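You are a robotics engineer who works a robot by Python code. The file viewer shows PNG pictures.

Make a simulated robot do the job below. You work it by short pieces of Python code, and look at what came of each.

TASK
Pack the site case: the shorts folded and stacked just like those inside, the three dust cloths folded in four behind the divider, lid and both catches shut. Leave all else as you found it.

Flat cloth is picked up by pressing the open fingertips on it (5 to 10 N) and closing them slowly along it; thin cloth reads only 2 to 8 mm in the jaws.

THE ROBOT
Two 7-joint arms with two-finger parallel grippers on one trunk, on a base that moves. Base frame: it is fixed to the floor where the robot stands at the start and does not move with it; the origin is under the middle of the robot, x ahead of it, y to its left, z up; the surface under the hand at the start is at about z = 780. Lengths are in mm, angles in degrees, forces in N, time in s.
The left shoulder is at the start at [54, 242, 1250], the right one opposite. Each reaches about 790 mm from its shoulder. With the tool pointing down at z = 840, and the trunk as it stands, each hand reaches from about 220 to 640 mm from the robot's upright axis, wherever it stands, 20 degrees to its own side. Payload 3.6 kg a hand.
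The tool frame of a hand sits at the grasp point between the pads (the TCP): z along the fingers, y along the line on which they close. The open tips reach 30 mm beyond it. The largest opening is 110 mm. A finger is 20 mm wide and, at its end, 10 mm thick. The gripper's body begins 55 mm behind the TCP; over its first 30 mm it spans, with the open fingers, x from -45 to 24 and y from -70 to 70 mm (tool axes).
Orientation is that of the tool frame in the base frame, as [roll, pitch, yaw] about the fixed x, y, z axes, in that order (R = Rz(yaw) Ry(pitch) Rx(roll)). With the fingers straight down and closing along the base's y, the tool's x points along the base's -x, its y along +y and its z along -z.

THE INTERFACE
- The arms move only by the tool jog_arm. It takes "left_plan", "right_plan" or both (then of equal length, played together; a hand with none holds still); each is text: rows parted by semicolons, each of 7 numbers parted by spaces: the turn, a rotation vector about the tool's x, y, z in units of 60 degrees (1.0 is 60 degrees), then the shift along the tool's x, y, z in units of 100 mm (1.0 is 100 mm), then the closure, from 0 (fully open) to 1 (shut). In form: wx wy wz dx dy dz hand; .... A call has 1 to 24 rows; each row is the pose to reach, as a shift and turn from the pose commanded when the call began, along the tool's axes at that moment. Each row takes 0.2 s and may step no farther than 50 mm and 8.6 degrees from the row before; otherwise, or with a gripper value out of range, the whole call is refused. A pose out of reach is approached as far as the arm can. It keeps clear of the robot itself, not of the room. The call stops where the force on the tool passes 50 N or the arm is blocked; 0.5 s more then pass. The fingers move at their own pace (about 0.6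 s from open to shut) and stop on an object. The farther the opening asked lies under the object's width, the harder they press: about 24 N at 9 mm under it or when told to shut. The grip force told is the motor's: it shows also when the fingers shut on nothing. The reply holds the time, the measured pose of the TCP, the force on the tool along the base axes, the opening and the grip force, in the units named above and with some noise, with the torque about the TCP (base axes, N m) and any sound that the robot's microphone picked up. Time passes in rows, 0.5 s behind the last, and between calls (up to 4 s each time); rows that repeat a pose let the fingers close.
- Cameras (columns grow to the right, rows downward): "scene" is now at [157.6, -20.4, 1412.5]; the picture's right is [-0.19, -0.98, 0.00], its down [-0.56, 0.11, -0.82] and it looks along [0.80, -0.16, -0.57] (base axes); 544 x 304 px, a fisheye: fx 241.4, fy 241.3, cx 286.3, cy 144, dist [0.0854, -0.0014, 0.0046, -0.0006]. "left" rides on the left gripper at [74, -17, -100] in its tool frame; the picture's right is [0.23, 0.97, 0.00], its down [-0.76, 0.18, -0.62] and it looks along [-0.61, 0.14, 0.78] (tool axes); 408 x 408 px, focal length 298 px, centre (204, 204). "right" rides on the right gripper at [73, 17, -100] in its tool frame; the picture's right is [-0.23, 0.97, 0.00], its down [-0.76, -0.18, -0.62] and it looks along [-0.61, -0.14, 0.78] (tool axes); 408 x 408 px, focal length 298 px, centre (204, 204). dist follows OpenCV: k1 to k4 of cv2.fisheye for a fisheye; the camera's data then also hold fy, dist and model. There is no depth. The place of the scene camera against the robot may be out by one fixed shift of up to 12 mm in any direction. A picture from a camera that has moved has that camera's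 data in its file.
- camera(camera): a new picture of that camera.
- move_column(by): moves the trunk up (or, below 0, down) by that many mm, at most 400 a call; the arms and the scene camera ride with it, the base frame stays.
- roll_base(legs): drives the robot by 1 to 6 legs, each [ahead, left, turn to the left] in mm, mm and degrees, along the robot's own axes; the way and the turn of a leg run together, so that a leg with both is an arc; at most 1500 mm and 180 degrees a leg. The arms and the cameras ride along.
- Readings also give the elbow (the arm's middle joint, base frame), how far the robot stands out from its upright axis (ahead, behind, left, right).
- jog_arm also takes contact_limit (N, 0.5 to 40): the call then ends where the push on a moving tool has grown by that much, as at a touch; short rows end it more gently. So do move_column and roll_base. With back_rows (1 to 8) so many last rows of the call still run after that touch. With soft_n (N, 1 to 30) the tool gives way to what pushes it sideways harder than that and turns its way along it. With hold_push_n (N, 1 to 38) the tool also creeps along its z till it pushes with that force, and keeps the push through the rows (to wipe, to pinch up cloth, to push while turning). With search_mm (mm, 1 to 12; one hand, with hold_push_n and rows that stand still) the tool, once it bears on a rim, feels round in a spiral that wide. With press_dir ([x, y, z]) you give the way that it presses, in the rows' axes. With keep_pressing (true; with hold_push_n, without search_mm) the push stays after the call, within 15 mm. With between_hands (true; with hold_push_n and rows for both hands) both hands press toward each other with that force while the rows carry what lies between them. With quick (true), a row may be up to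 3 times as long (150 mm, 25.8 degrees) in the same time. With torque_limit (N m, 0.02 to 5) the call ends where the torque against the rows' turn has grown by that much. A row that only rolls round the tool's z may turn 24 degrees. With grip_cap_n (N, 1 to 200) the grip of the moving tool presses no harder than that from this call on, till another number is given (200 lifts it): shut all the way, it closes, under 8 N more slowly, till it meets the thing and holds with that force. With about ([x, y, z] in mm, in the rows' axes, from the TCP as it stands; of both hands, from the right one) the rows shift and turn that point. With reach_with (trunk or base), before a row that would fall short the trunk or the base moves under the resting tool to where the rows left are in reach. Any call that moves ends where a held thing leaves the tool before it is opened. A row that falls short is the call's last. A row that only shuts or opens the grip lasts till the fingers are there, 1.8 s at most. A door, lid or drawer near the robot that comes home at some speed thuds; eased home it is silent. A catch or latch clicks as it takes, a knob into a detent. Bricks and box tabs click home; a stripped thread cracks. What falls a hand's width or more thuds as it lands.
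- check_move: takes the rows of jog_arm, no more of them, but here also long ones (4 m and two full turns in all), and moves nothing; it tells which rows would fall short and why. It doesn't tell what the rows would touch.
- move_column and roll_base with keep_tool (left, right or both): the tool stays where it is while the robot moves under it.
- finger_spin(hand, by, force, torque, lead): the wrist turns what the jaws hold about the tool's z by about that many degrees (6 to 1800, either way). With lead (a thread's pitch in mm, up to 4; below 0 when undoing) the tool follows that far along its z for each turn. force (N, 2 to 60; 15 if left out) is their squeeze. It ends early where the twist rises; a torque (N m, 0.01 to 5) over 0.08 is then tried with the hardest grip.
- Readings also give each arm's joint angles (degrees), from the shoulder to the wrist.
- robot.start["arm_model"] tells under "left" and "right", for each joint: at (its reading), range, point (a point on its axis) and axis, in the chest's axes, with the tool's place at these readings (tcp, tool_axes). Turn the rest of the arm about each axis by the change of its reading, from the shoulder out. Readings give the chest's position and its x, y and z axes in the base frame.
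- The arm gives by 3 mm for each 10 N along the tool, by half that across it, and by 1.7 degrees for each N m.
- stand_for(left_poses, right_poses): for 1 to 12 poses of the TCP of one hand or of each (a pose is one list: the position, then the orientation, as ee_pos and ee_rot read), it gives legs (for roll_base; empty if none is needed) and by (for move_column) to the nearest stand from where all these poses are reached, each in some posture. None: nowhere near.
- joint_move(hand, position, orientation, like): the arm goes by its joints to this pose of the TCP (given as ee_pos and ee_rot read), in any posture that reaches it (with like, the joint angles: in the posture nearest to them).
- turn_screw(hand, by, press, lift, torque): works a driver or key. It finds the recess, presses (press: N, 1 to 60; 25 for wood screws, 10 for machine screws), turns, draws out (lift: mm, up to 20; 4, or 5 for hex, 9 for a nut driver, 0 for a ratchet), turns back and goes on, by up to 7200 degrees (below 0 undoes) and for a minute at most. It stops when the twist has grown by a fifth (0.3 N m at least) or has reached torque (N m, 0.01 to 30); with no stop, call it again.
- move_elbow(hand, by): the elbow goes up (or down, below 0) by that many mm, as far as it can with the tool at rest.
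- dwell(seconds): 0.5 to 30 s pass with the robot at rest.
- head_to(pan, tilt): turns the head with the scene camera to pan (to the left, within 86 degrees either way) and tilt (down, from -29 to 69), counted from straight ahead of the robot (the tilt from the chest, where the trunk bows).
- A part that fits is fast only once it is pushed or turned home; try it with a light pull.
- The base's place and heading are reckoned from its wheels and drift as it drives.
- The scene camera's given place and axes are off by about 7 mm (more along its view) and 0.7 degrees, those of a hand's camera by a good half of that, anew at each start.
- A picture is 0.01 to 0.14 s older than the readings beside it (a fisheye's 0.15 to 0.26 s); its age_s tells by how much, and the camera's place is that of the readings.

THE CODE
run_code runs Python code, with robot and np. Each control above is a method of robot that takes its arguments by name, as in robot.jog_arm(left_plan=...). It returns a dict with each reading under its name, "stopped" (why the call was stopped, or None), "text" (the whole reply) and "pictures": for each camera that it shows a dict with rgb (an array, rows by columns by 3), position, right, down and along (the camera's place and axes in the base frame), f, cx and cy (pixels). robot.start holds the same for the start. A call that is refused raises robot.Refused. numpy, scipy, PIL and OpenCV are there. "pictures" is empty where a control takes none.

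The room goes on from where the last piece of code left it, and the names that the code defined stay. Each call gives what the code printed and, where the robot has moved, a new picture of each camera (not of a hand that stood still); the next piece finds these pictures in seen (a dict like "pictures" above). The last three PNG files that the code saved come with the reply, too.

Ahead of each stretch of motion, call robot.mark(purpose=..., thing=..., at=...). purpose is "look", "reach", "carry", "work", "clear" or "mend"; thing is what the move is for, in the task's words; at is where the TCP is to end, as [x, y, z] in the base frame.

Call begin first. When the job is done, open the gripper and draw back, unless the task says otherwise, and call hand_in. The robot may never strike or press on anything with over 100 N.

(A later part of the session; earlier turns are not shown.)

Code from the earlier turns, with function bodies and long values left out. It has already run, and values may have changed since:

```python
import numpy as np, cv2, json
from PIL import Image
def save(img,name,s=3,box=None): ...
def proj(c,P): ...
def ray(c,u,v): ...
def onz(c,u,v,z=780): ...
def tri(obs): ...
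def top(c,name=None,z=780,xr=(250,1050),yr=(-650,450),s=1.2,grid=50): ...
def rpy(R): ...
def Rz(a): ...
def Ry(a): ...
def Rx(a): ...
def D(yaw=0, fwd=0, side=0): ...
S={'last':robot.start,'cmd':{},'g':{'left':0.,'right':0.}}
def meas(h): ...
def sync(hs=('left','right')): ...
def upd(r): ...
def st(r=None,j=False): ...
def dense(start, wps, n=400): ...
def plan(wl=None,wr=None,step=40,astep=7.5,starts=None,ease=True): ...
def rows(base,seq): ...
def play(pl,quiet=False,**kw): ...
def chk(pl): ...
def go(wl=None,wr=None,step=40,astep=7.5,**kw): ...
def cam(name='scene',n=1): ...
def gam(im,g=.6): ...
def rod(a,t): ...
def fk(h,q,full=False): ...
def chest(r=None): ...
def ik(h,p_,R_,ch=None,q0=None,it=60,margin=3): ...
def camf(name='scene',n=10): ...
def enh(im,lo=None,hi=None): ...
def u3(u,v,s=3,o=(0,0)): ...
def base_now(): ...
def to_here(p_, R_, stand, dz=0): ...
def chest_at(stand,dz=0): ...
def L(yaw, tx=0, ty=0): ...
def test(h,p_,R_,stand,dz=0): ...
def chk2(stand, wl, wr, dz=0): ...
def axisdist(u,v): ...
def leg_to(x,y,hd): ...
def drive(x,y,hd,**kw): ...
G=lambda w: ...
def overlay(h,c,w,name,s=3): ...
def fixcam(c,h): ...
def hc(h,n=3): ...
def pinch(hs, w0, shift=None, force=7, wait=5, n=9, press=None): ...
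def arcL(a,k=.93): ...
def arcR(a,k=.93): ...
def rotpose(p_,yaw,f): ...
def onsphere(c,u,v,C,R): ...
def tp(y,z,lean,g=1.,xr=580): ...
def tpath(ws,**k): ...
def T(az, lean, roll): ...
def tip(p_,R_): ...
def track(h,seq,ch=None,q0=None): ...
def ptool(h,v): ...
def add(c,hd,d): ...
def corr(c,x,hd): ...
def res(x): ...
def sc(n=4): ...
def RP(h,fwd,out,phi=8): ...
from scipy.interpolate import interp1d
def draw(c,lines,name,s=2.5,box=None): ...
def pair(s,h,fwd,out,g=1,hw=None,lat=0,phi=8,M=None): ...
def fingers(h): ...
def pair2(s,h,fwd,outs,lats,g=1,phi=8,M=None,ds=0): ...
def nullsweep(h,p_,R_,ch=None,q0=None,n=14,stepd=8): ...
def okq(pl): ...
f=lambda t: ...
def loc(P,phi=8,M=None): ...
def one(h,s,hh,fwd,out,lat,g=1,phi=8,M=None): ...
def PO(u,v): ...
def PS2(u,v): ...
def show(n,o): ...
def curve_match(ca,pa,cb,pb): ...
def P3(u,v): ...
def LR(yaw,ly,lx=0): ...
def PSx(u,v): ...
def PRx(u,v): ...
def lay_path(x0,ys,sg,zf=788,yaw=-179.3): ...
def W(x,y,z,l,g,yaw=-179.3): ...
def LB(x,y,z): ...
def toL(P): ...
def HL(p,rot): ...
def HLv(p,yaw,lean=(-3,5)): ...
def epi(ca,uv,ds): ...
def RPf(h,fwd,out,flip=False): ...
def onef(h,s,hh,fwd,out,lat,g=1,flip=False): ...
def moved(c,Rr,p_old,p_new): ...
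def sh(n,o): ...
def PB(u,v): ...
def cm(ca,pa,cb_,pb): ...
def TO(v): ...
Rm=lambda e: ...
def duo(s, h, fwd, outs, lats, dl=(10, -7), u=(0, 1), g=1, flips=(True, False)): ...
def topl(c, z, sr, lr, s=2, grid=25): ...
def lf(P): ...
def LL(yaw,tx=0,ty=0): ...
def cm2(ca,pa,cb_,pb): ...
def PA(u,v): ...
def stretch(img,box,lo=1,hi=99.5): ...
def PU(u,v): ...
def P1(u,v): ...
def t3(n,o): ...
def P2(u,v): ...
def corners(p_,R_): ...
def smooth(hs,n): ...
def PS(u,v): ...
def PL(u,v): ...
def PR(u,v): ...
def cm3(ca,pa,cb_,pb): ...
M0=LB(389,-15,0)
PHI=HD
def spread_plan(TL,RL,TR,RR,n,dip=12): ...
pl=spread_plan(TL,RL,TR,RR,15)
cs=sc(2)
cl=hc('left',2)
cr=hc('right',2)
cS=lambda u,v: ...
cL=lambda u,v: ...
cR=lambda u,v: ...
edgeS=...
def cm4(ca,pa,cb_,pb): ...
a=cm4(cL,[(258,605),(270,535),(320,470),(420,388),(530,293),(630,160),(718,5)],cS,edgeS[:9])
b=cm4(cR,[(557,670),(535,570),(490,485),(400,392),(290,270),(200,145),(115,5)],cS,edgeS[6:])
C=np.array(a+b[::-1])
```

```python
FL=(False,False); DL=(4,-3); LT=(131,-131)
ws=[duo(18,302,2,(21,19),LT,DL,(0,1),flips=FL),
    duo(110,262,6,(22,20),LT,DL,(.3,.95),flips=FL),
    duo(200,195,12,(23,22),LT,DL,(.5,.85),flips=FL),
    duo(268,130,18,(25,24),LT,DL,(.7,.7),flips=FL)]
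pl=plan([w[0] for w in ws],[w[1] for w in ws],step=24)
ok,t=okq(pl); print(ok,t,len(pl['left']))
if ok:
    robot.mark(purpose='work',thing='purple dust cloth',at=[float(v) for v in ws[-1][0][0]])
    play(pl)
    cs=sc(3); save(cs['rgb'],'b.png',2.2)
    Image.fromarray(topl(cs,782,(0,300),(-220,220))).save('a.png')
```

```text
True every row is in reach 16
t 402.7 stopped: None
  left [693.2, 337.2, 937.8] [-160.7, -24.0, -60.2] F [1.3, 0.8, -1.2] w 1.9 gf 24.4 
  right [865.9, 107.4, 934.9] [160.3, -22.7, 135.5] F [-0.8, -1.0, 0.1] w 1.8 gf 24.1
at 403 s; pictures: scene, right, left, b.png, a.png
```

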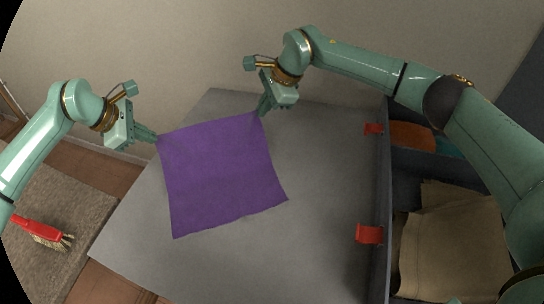

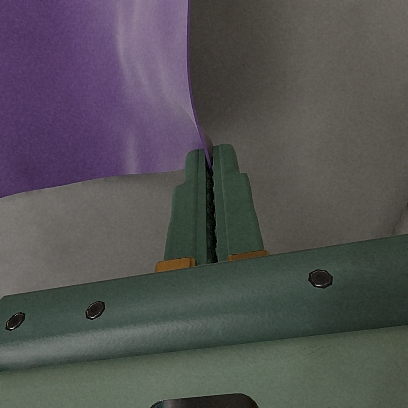

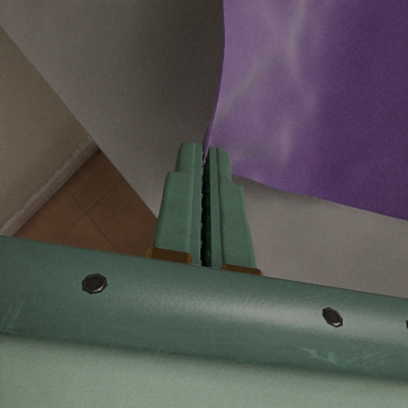

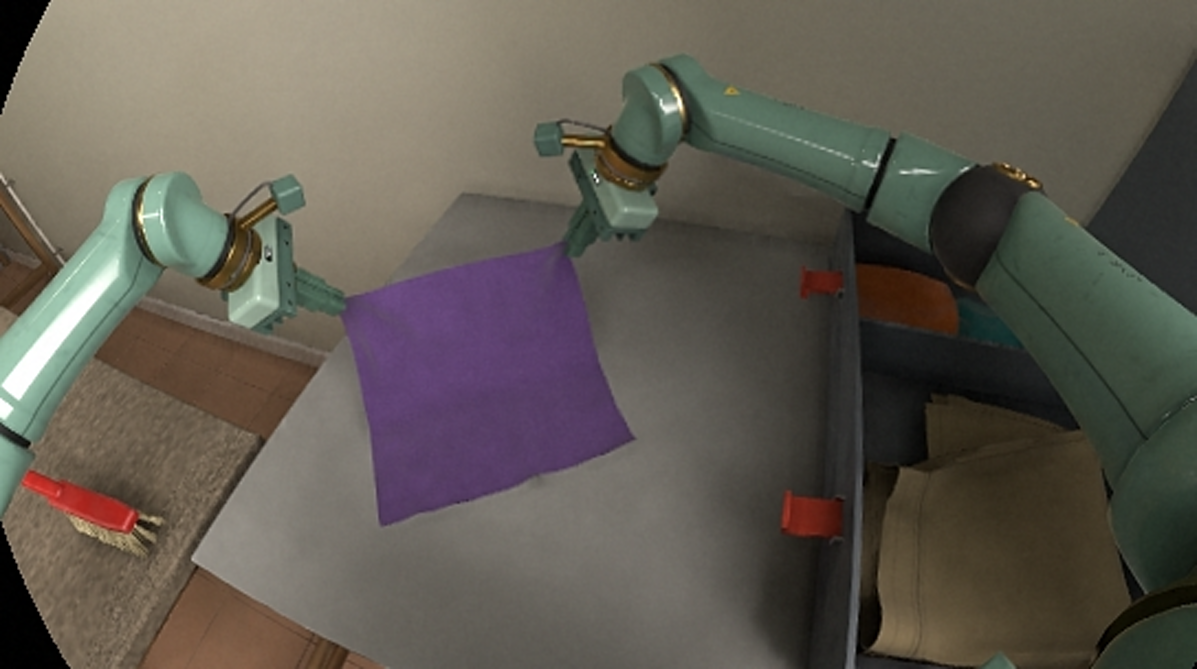

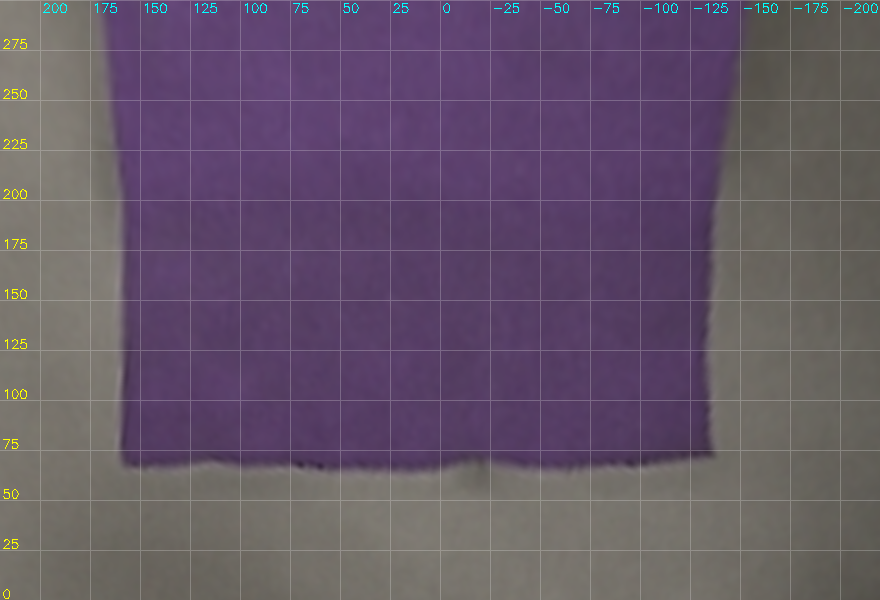

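```python
M0=M0+Rz(PHI)@np.array([-2.,11,0]); PHI=PHI+0.5
ws=[duo(200,106,25,(26,26),LT,DL,(-.2,.95),flips=FL),
    duo(160,85,30,(27,27),LT,DL,(-.6,.8),flips=FL),
    duo(125,55,33,(28,28),LT,DL,(-.9,.4),flips=FL),
    duo(98,27,35,(29,29),LT,DL,(-1,.1),flips=FL)]
pl=plan([w[0] for w in ws],[w[1] for w in ws],step=20)
ok,t=okq(pl); print(ok,t,len(pl['left']))
if ok:
    robot.mark(purpose='work',thing='purple dust cloth',at=[float(v) for v in ws[-1][0][0]])
    play(pl); st(j=True)
    cs=sc(3); save(cs['rgb'],'b.png',4.5,box=(110,110,330,270))
    Image.fromarray(topl(cs,784,(0,300),(-220,220))).save('a.png')
```

```text
True every row is in reach 13
t 405.8 stopped: None
  left [537.4, 232.4, 829.5] [-141.6, -23.6, -69.0] F [2.3, 1.2, -1.4] w 1.9 gf 24.3 
  right [723.8, 8.7, 828.2] [141.0, -23.2, 145.8] F [-0.6, -0.9, 0.4] w 1.8 gf 24.2 
t 405.8 stopped: None
  left [537.4, 232.4, 829.5] [-141.6, -23.6, -69.0] F [2.3, 1.2, -1.4] w 1.9 gf 24.3 ([47.5, 52.7, -68.7, 119.7, -158.9, 52.0, -41.2], [135.9, 344.1, 1005.9])
  right [723.8, 8.7, 828.2] [141.0, -23.2, 145.8] F [-0.6, -0.9, 0.4] w 1.8 gf 24.2 ([48.9, 54.0, -69.3, 117.4, -154.4, 48.3, -44.1], [719.0, -408.1, 1012.8])
at 406 s; pictures: scene, right, left, b.png, a.png
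```

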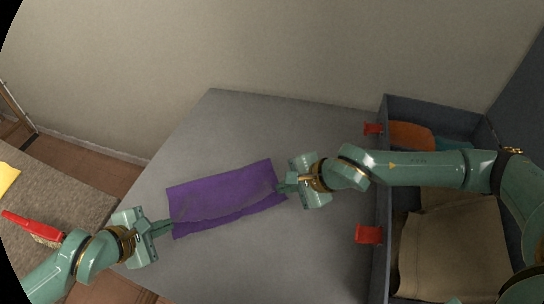

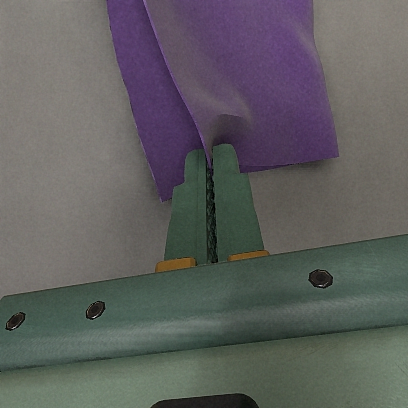

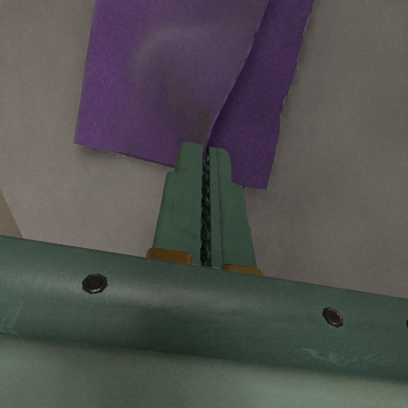

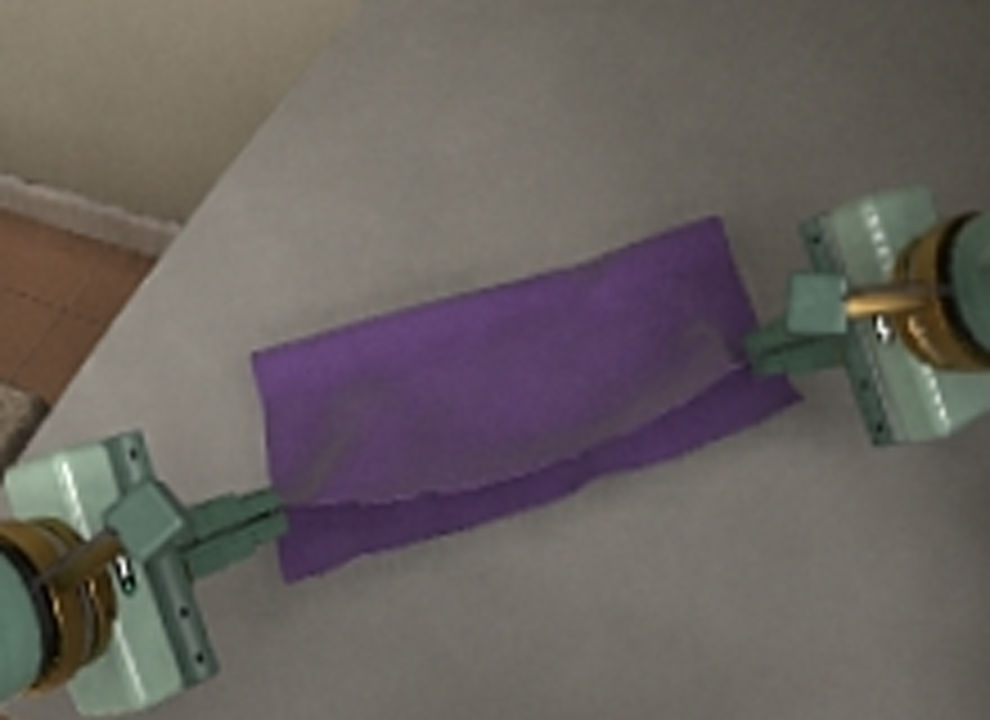

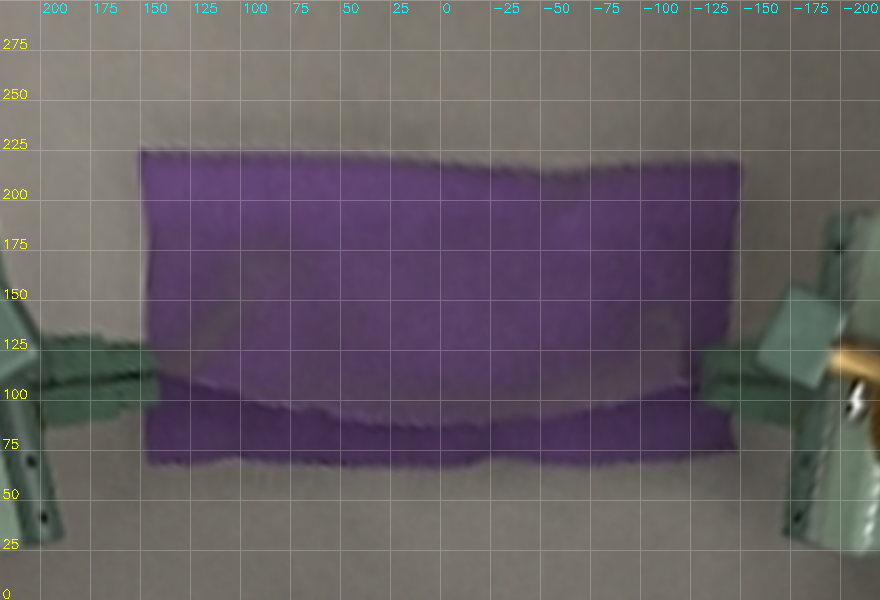

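```python
cl=hc('left',2); cr=hc('right',2)
print('L low corner',lf(onz(cl,267,188,782)),'tip',lf(ptool('left',[0,0,30])),'fold',lf(onz(cl,74,143,790)))
print('R low corner',lf(onz(cr,162,202,782)),'tip',lf(ptool('right',[0,0,30])),'fold',lf(onz(cr,339,157,790)))
w1=duo(85,16,35,(31,31),LT,DL,(-1,0),flips=FL)
pl=smooth({'left':w1[0],'right':w1[1]},3); print(okq(pl))
for h,w in zip(('left','right'),w1):
    print(h,'lowest finger corner',min((w[0]+w[1]@np.array([x,y,30]))[2] for x in(-10,10) for y in(-18,18)).round(1),'body',min((w[0]+w[1]@np.array([x,y,-55]))[2] for x in(-45,24) for y in(-70,70)).round(1))
```

```text
L low corner [ 65.1 136.1   2. ] tip [ 93.4 130.2  28. ] fold [209.3 135.6  10. ]
R low corner [  80.4 -147.7    2. ] tip [ 101.3 -131.9   26.8] fold [ 218.1 -148.4   10. ]
(True, 'every row is in reach')
left lowest finger corner 781.5 body 796.5
right lowest finger corner 783.0 body 798.0
at 406 s; pictures: scene
```

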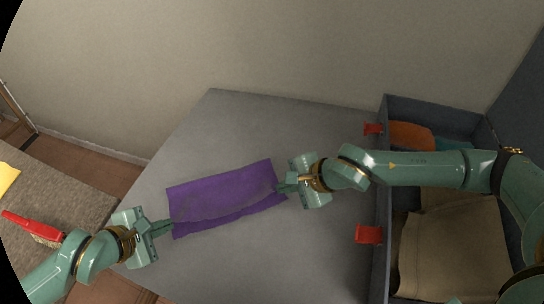

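```python
wl=onef('left',79,17.5,35,31,128); wr=onef('right',92,16,35,31,-131)
robot.mark(purpose='work',thing='purple dust cloth',at=[float(v) for v in wl[0]])
pl=smooth({'left':wl,'right':wr},3)
play(pl,contact_limit=8)
cl=hc('left',2); cr=hc('right',2); cs=sc(3)
Image.fromarray(topl(cs,784,(0,300),(-220,220))).save('a.png')
```

```text
t 407.2 stopped: None
  left [526.9, 222.3, 818.8] [-140.8, -25.1, -70.6] F [2.0, 0.9, -0.9] w 1.9 gf 23.9 
  right [717.2, 2.7, 816.8] [140.6, -24.9, 147.3] F [-0.7, -0.8, 0.3] w 1.8 gf 23.3
at 407 s; pictures: scene, right, left, a.png
```

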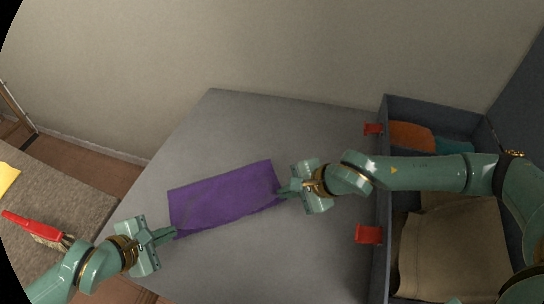

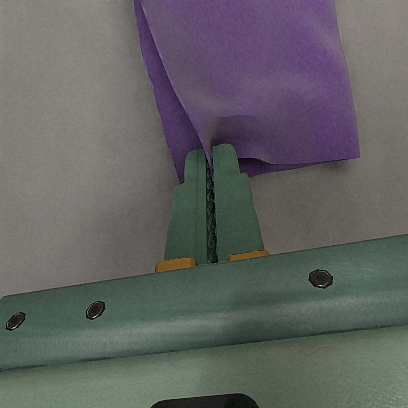

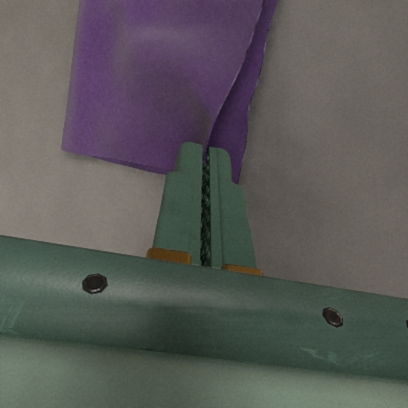

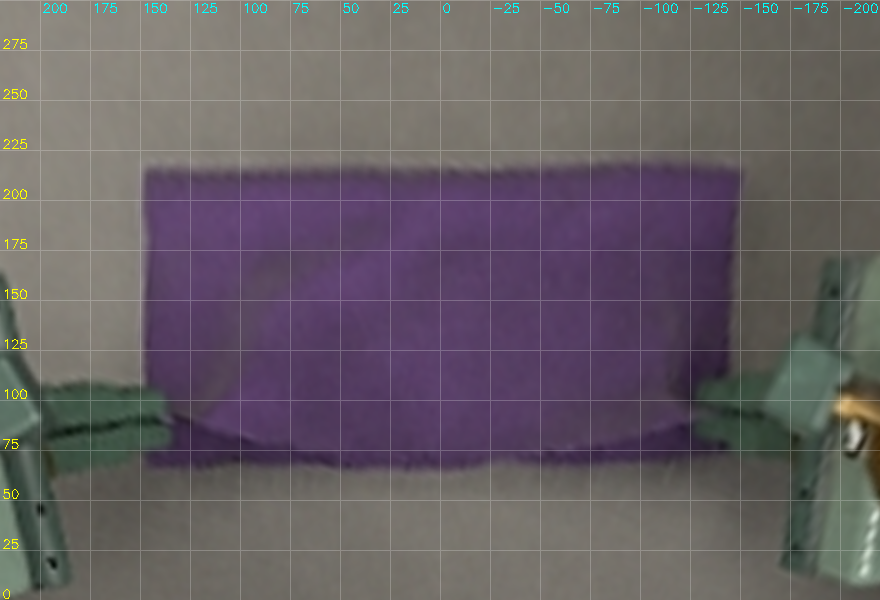

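```python
(pL,RL),(pR,RR)=S['cmd']['left'],S['cmd']['right']
Rc=D(PHI-179.5); C=M0+Rz(PHI)@np.array([140.,-1,0])
hov=C+[0,0,868]
wl=[(pL,RL,G(16)),(pL-34*RL[:,2],RL,G(18)),(pL-80*RL[:,2]+[0,0,25],RPf('left',30,29),G(18)),(M0+Rz(PHI)@np.array([30,235,1000.]),RPf('left',15,22),G(18))]
wr=[(pR,RR,G(16)),(pR-34*RR[:,2],RR,G(18)),(M0+Rz(PHI)@np.array([85,-140,890.]),Rz(-22)@RPf('right',24,22),G(40)),(hov,Rc,G(80))]
p1={'left':[wl[0]]*2,'right':[wr[0]]*2}
p2=plan(wl[1:],wr[1:],step=[17,30,35],starts={'left':wl[0],'right':wr[0]})
pl={h:p1[h]+p2[h] for h in p1}
ok,t=okq(pl); print(ok,t,len(pl['left']))
if ok:
    robot.mark(purpose='clear',thing='purple dust cloth',at=[float(v) for v in wr[1][0]])
    play(pl); st(j=True)
    cs=sc(3); cr=hc('right',2)
    Image.fromarray(topl(cs,784,(0,300),(-220,220))).save('a.png')
    Image.fromarray(topl(cr,784,(0,300),(-220,220))).save('b.png')
```

```text
True every row is in reach 20
t 411.9 stopped: None
  left [443.3, 273.1, 1000.2] [-163.8, -21.4, -57.5] F [1.3, 0.8, -1.0] w 19.0 gf 0.1 
  right [676.6, 156.5, 866.1] [180.0, -0.1, 38.6] F [-0.6, -0.6, 0.5] w 78.2 gf 0.0 
t 411.9 stopped: None
  left [443.3, 273.1, 1000.2] [-163.8, -21.4, -57.5] F [1.3, 0.8, -1.0] w 19.0 gf 0.1 ([71.8, 70.6, -57.8, 132.4, -119.4, 87.7, -58.8], [87.9, 376.1, 1120.1])
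  right [676.6, 156.5, 866.1] [180.0, -0.1, 38.6] F [-0.6, -0.6, 0.5] w 78.2 gf 0.0 ([82.6, 7.4, -84.8, 72.2, -140.6, 106.2, 29.8], [709.0, -130.9, 1076.9])
at 412 s; pictures: scene, right, left, a.png, b.png
```

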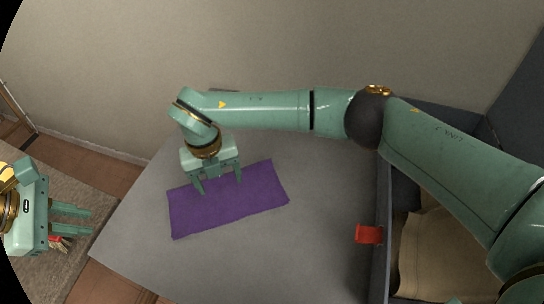

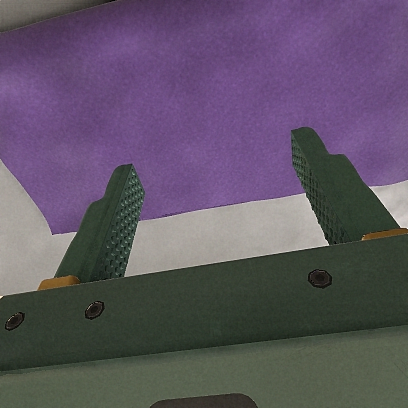

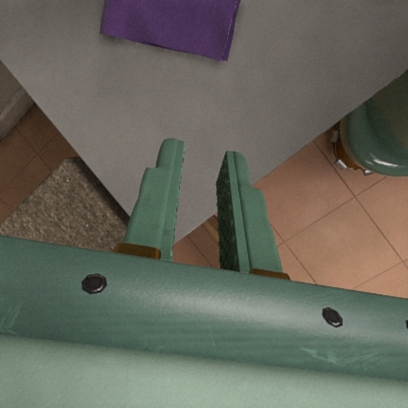

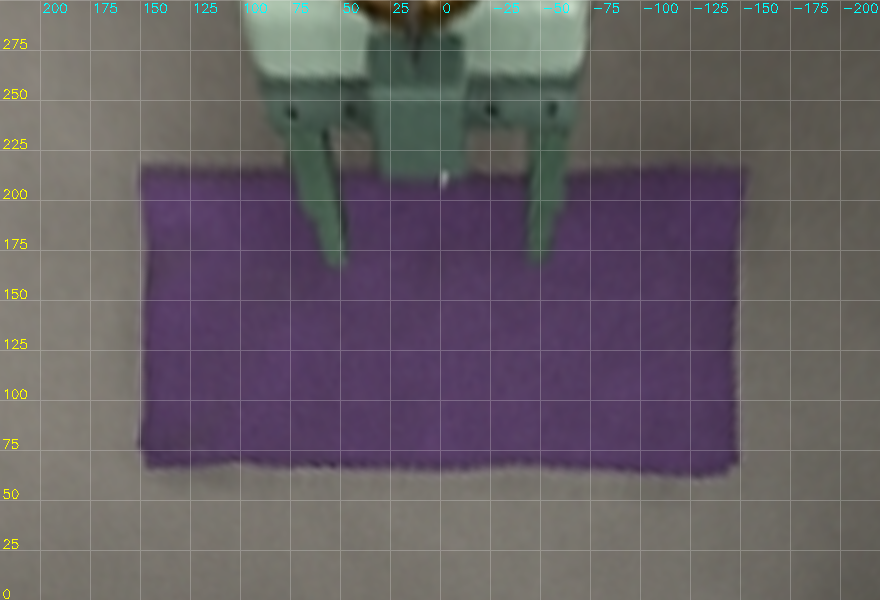

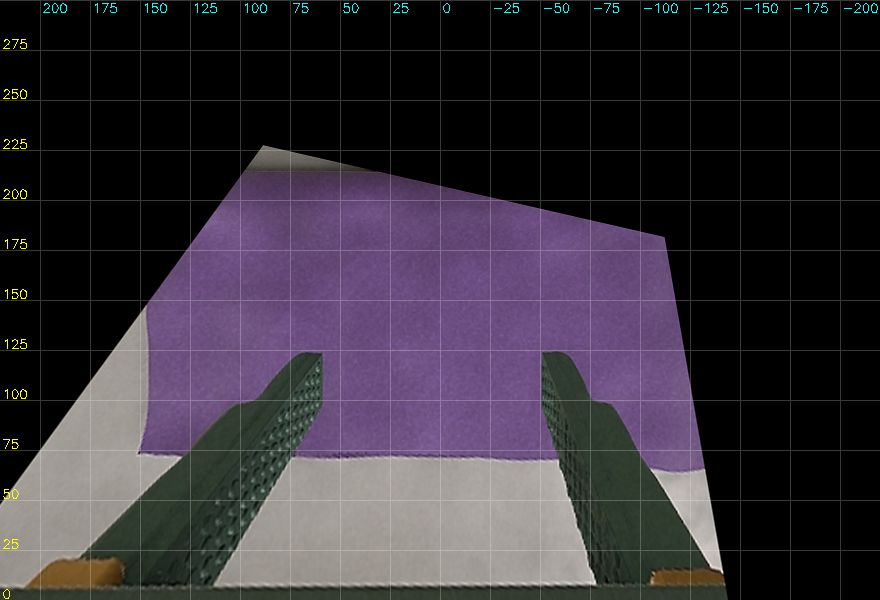

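```python
pc=M0+Rz(PHI)@np.array([141.,-1,819.5])
robot.mark(purpose='reach',thing='purple dust cloth',at=[float(v) for v in pc])
play(smooth({'right':(pc,Rc,G(80))},4),quiet=True)
r=pinch(['right'],80,force=8,wait=4,n=10)
cs=sc(3); save(cs['rgb'],'b.png',4.5,box=(110,110,330,270))
```

```text
t 421.9 stopped: None
  left [442.9, 272.6, 1000.2] [-163.8, -21.3, -57.5] F [1.1, 0.9, -1.1] w 19.0 gf 0.2 
  right [677.8, 157.1, 813.4] [180.0, -0.5, 38.8] F [-1.0, 0.0, 8.0] w 4.6 gf 24.2
at 422 s; pictures: scene, right, b.png
```

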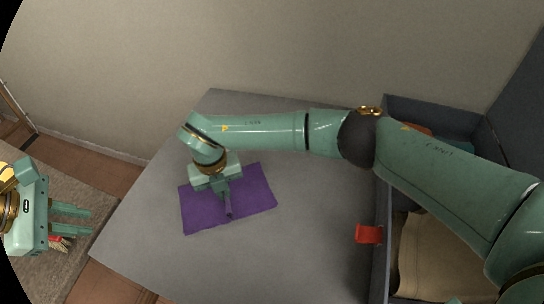

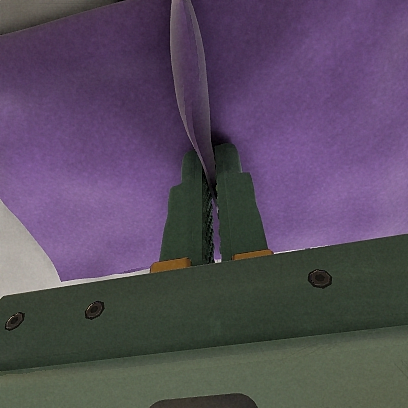

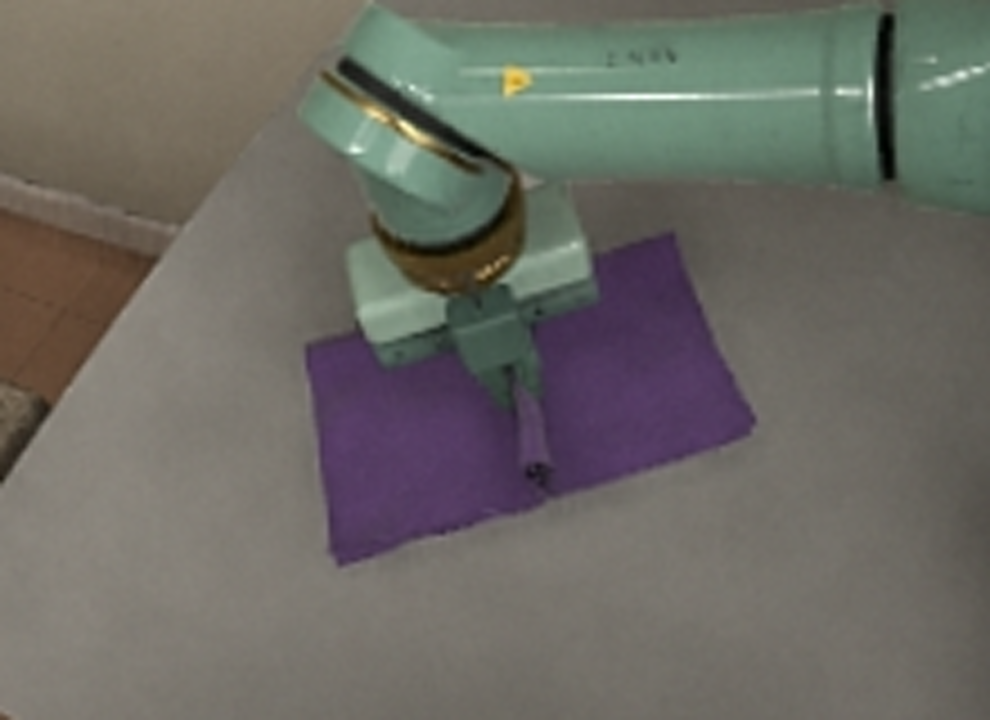

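```python
p0,_=S['cmd']['right']; pu=np.array([pc[0],pc[1],1000.])
robot.mark(purpose='work',thing='purple dust cloth',at=[float(v) for v in pu])
go(None,[(np.array([pc[0],pc[1],900.]),Rc,1),(pu,Rc,1)],step=[16,20])
cs=sc(3); cl=hc('left',2); cr=hc('right',2)
save(cs['rgb'],'b.png',4.5,box=(110,70,330,250)); save(cl['rgb'],'a.png',2)
```

```text
t 424.7 stopped: None
  left [443.6, 273.3, 1000.0] [-163.8, -21.3, -57.5] F [1.1, 1.0, -0.8] w 19.0 gf 0.0 
  right [677.4, 156.8, 996.5] [180.0, 0.1, 38.8] F [-0.1, -0.8, -0.3] w 4.4 gf 24.0
at 425 s; pictures: scene, right, b.png, a.png
```

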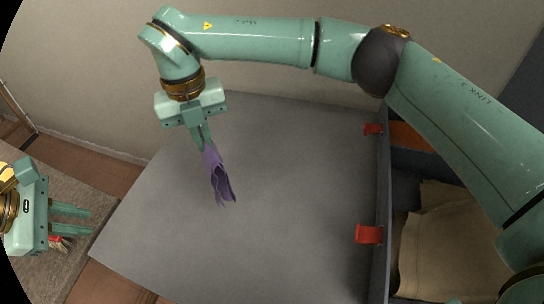

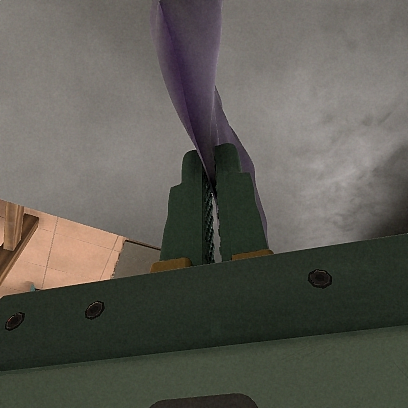

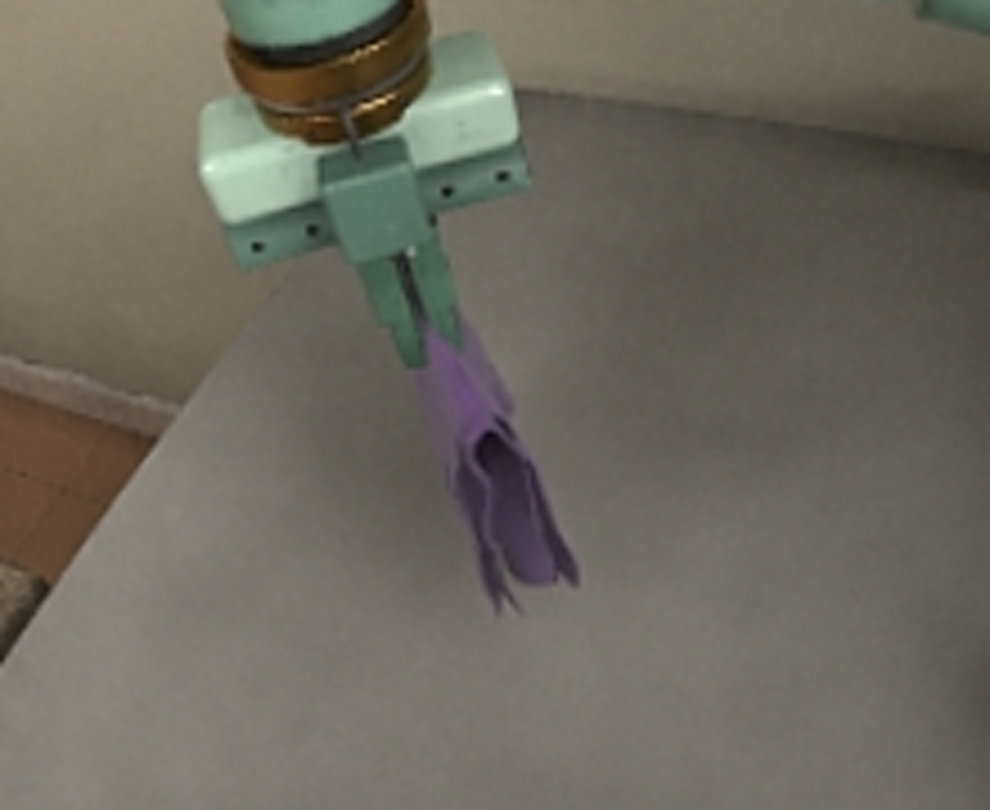

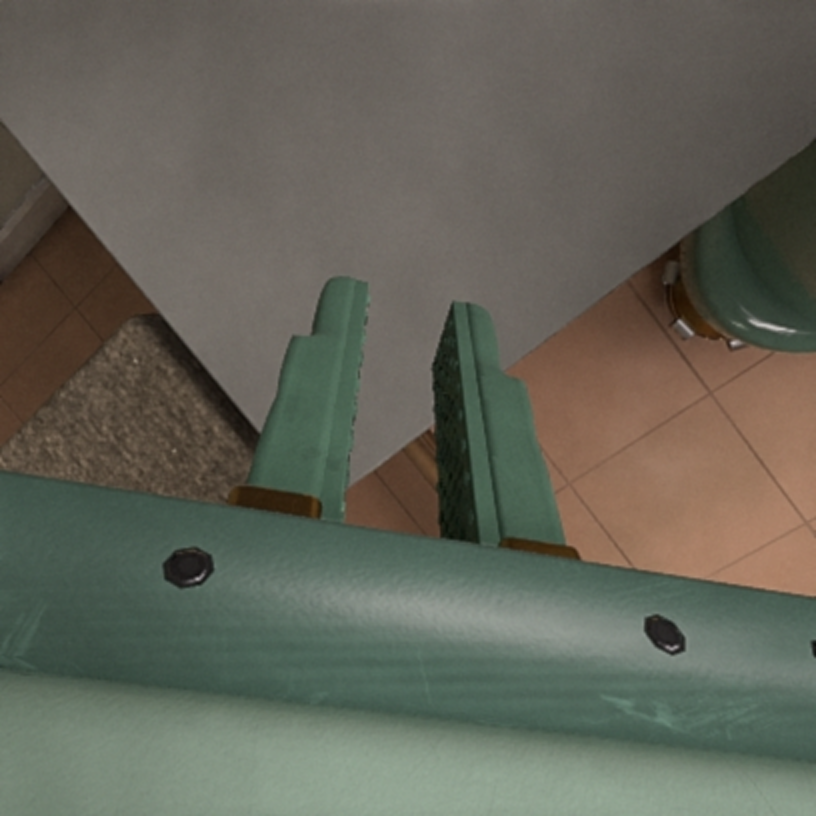

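```python
ws=[(tip([800,-20,1025],D(-155)),D(-155),1),W(930,-260,1030,4,1,-171),W(985,-455,1015,16,1)]
pl=plan(None,ws,step=36)
ok,t=okq(pl); print(ok,t,len(pl['right']))
if ok:
    robot.mark(purpose='carry',thing='purple dust cloth',at=[float(v) for v in ws[-1][0]])
    play(pl); st(j=True)
    cs=sc(3); cr=hc('right',3)
    save(cs['rgb'],'b.png',5,box=(360,50,544,200)); save(gam(cr['rgb']),'a.png',2.4)
```

```text
True every row is in reach 21
t 430.3 stopped: None
  left [443.6, 273.1, 1000.1] [-163.8, -21.3, -57.5] F [1.3, 0.9, -0.9] w 19.0 gf 0.1 
  right [984.6, -447.2, 1042.3] [163.7, 0.2, 0.7] F [-0.5, -0.7, 0.2] w 4.4 gf 23.7 
t 430.3 stopped: None
  left [443.6, 273.1, 1000.1] [-163.8, -21.3, -57.5] F [1.3, 0.9, -0.9] w 19.0 gf 0.1 ([72.0, 70.7, -57.7, 132.5, -119.3, 87.9, -58.8], [88.0, 375.9, 1119.1])
  right [984.6, -447.2, 1042.3] [163.7, 0.2, 0.7] F [-0.5, -0.7, 0.2] w 4.4 gf 23.7 ([118.9, 79.3, -102.3, 68.0, -152.5, 131.8, -25.8], [714.9, -492.9, 1187.0])
at 431 s; pictures: scene, right, b.png, a.png
```

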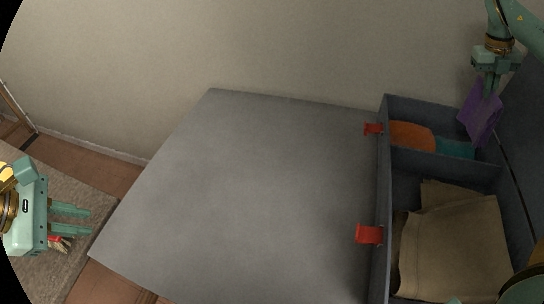

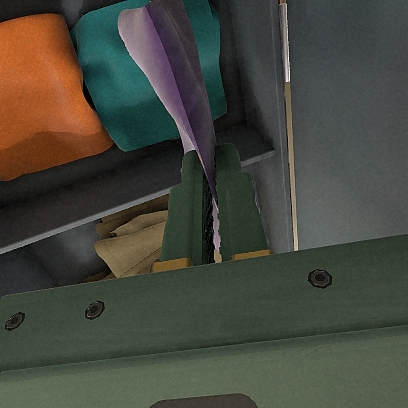

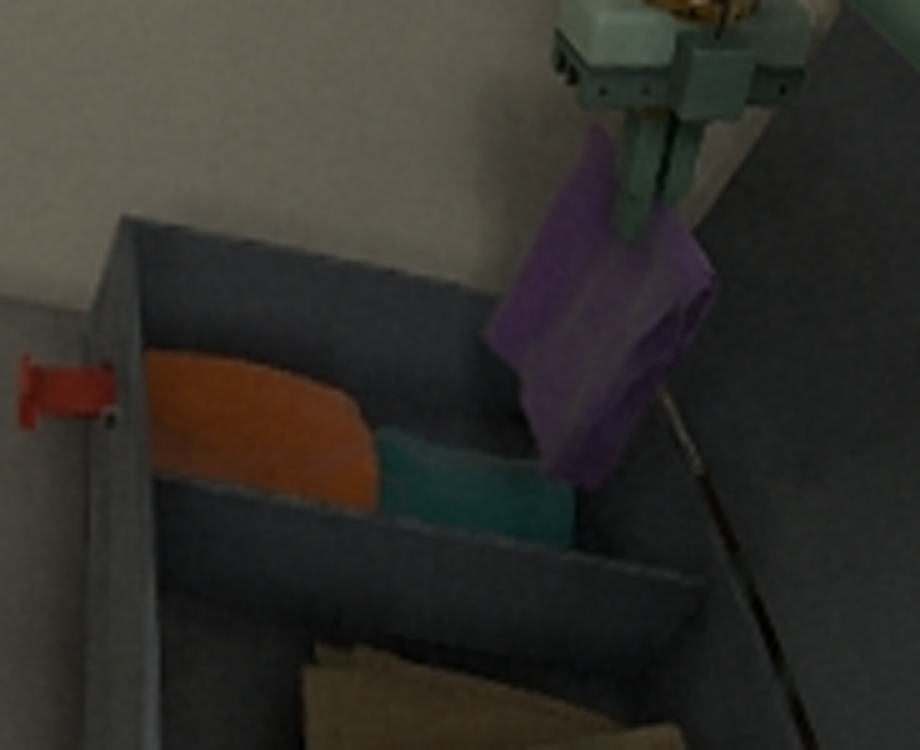

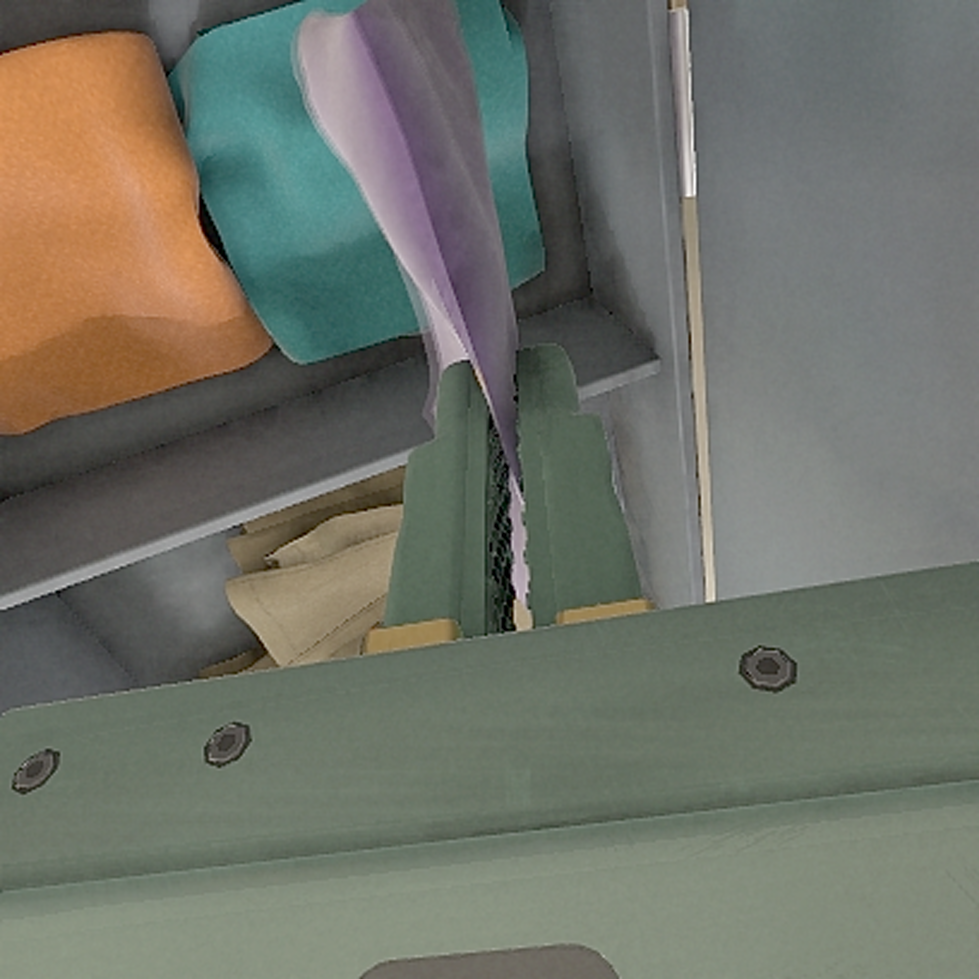

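```python
cs=sc(6); cr=hc('right',2)
save(gam(cs['rgb']),'b.png',8,box=(400,70,520,180)); save(gam(cr['rgb']),'a.png',3.5,box=(0,0,290,200))
Image.fromarray(top(dict(cr,rgb=gam(cr['rgb'])),None,797,(860,1110),(-580,-220),2.6,25)).save('c.png')
```

```text
at 433 s; pictures: b.png, a.png, c.png
```

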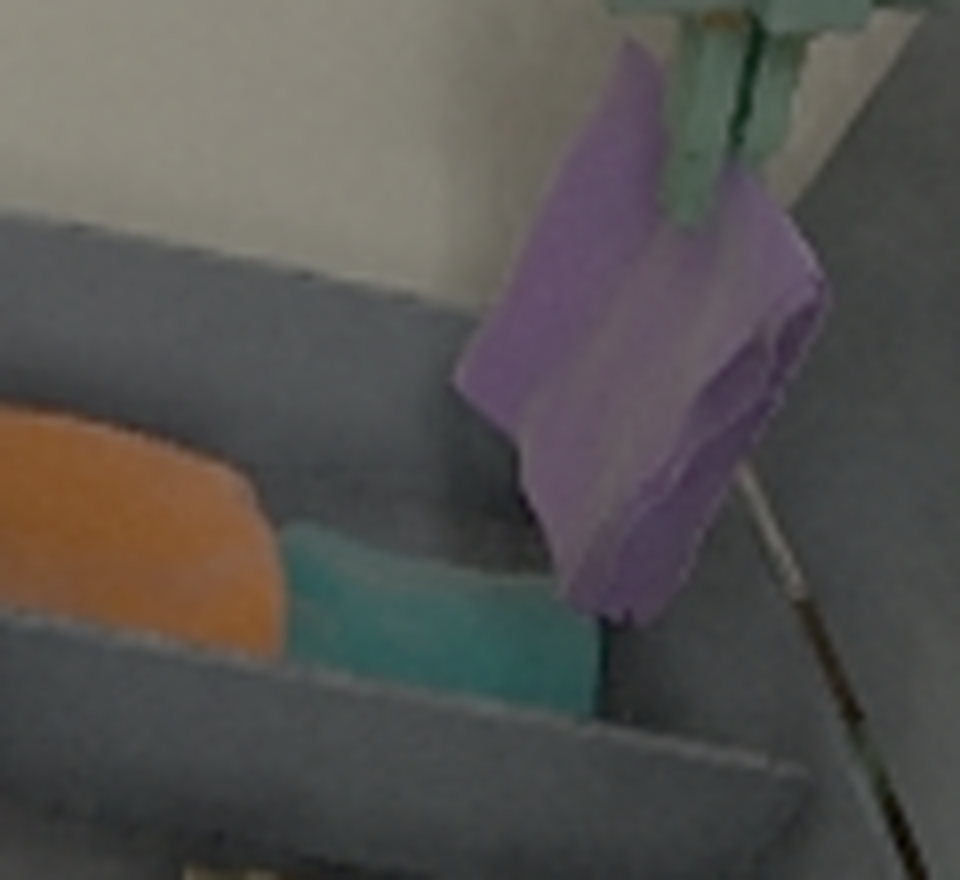

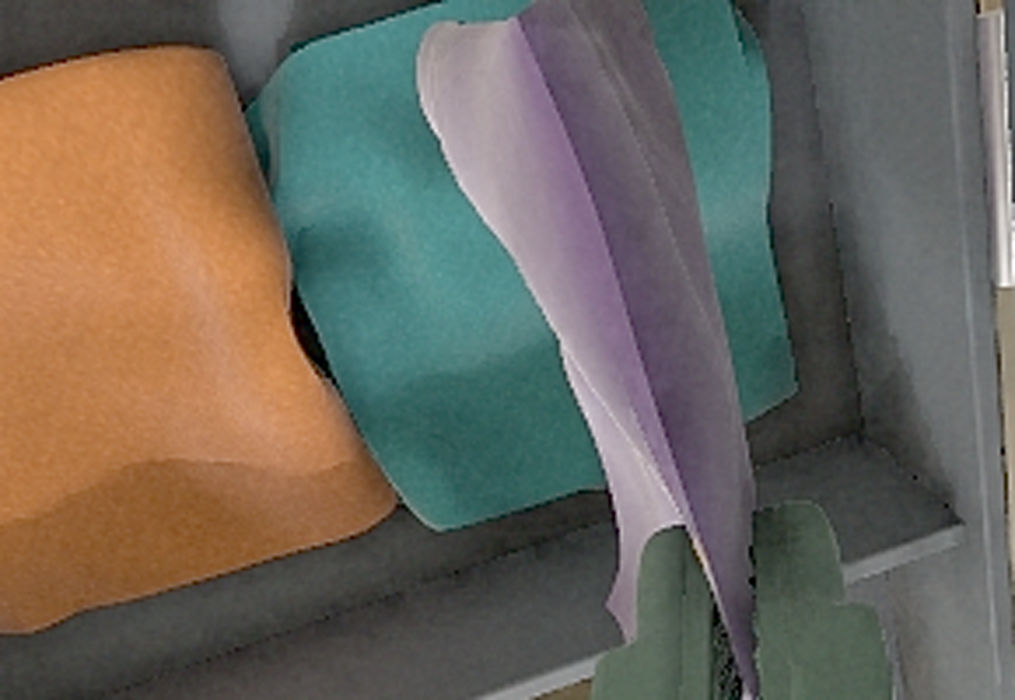

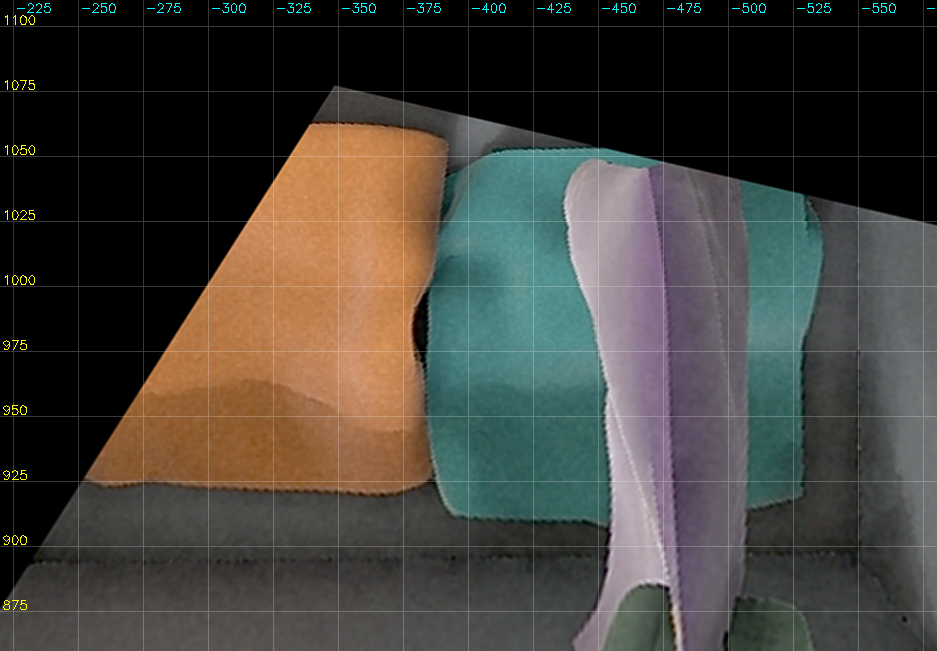

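```python
ys=-521; zf=799
pts=[(ys+18,zf+170,24),(ys,zf+134,29),(ys+20,zf+110,32),(ys+60,zf+85,36),(ys+94,zf+52,42)]
ws=[W(984,y,z,l,1) for y,z,l in pts]
pl=plan(None,ws,step=[26,22,18,18,18])
ok,t=okq(pl); print(ok,t,len(pl['right']))
if ok:
    robot.mark(purpose='carry',thing='purple dust cloth',at=[float(v) for v in ws[-1][0]])
    play(pl); st(j=True)
    cs=sc(4); cr=hc('right',2)
    save(gam(cs['rgb']),'b.png',7,box=(380,60,520,180)); save(gam(cr['rgb']),'a.png',2.4)
    Image.fromarray(top(dict(cr,rgb=gam(cr['rgb'])),None,803,(860,1110),(-580,-220),2.6,25)).save('c.png')
```

```text
True every row is in reach 13
t 435.9 stopped: None
  left [443.7, 273.1, 1000.1] [-163.8, -21.3, -57.5] F [1.2, 1.0, -0.9] w 19.0 gf 0.1 
  right [983.6, -407.5, 871.0] [138.0, 0.8, 0.4] F [-0.2, -0.8, -0.1] w 4.3 gf 24.6 
t 435.9 stopped: None
  left [443.7, 273.1, 1000.1] [-163.8, -21.3, -57.5] F [1.2, 1.0, -0.9] w 19.0 gf 0.1 ([72.0, 70.7, -57.7, 132.5, -119.3, 87.9, -58.8], [88.0, 375.9, 1119.1])
  right [983.6, -407.5, 871.0] [138.0, 0.8, 0.4] F [-0.2, -0.8, -0.1] w 4.3 gf 24.6 ([91.2, 62.9, -108.8, 63.4, -151.0, 113.8, 5.2], [756.9, -414.8, 1130.9])
at 436 s; pictures: scene, right, b.png, a.png, c.png
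```

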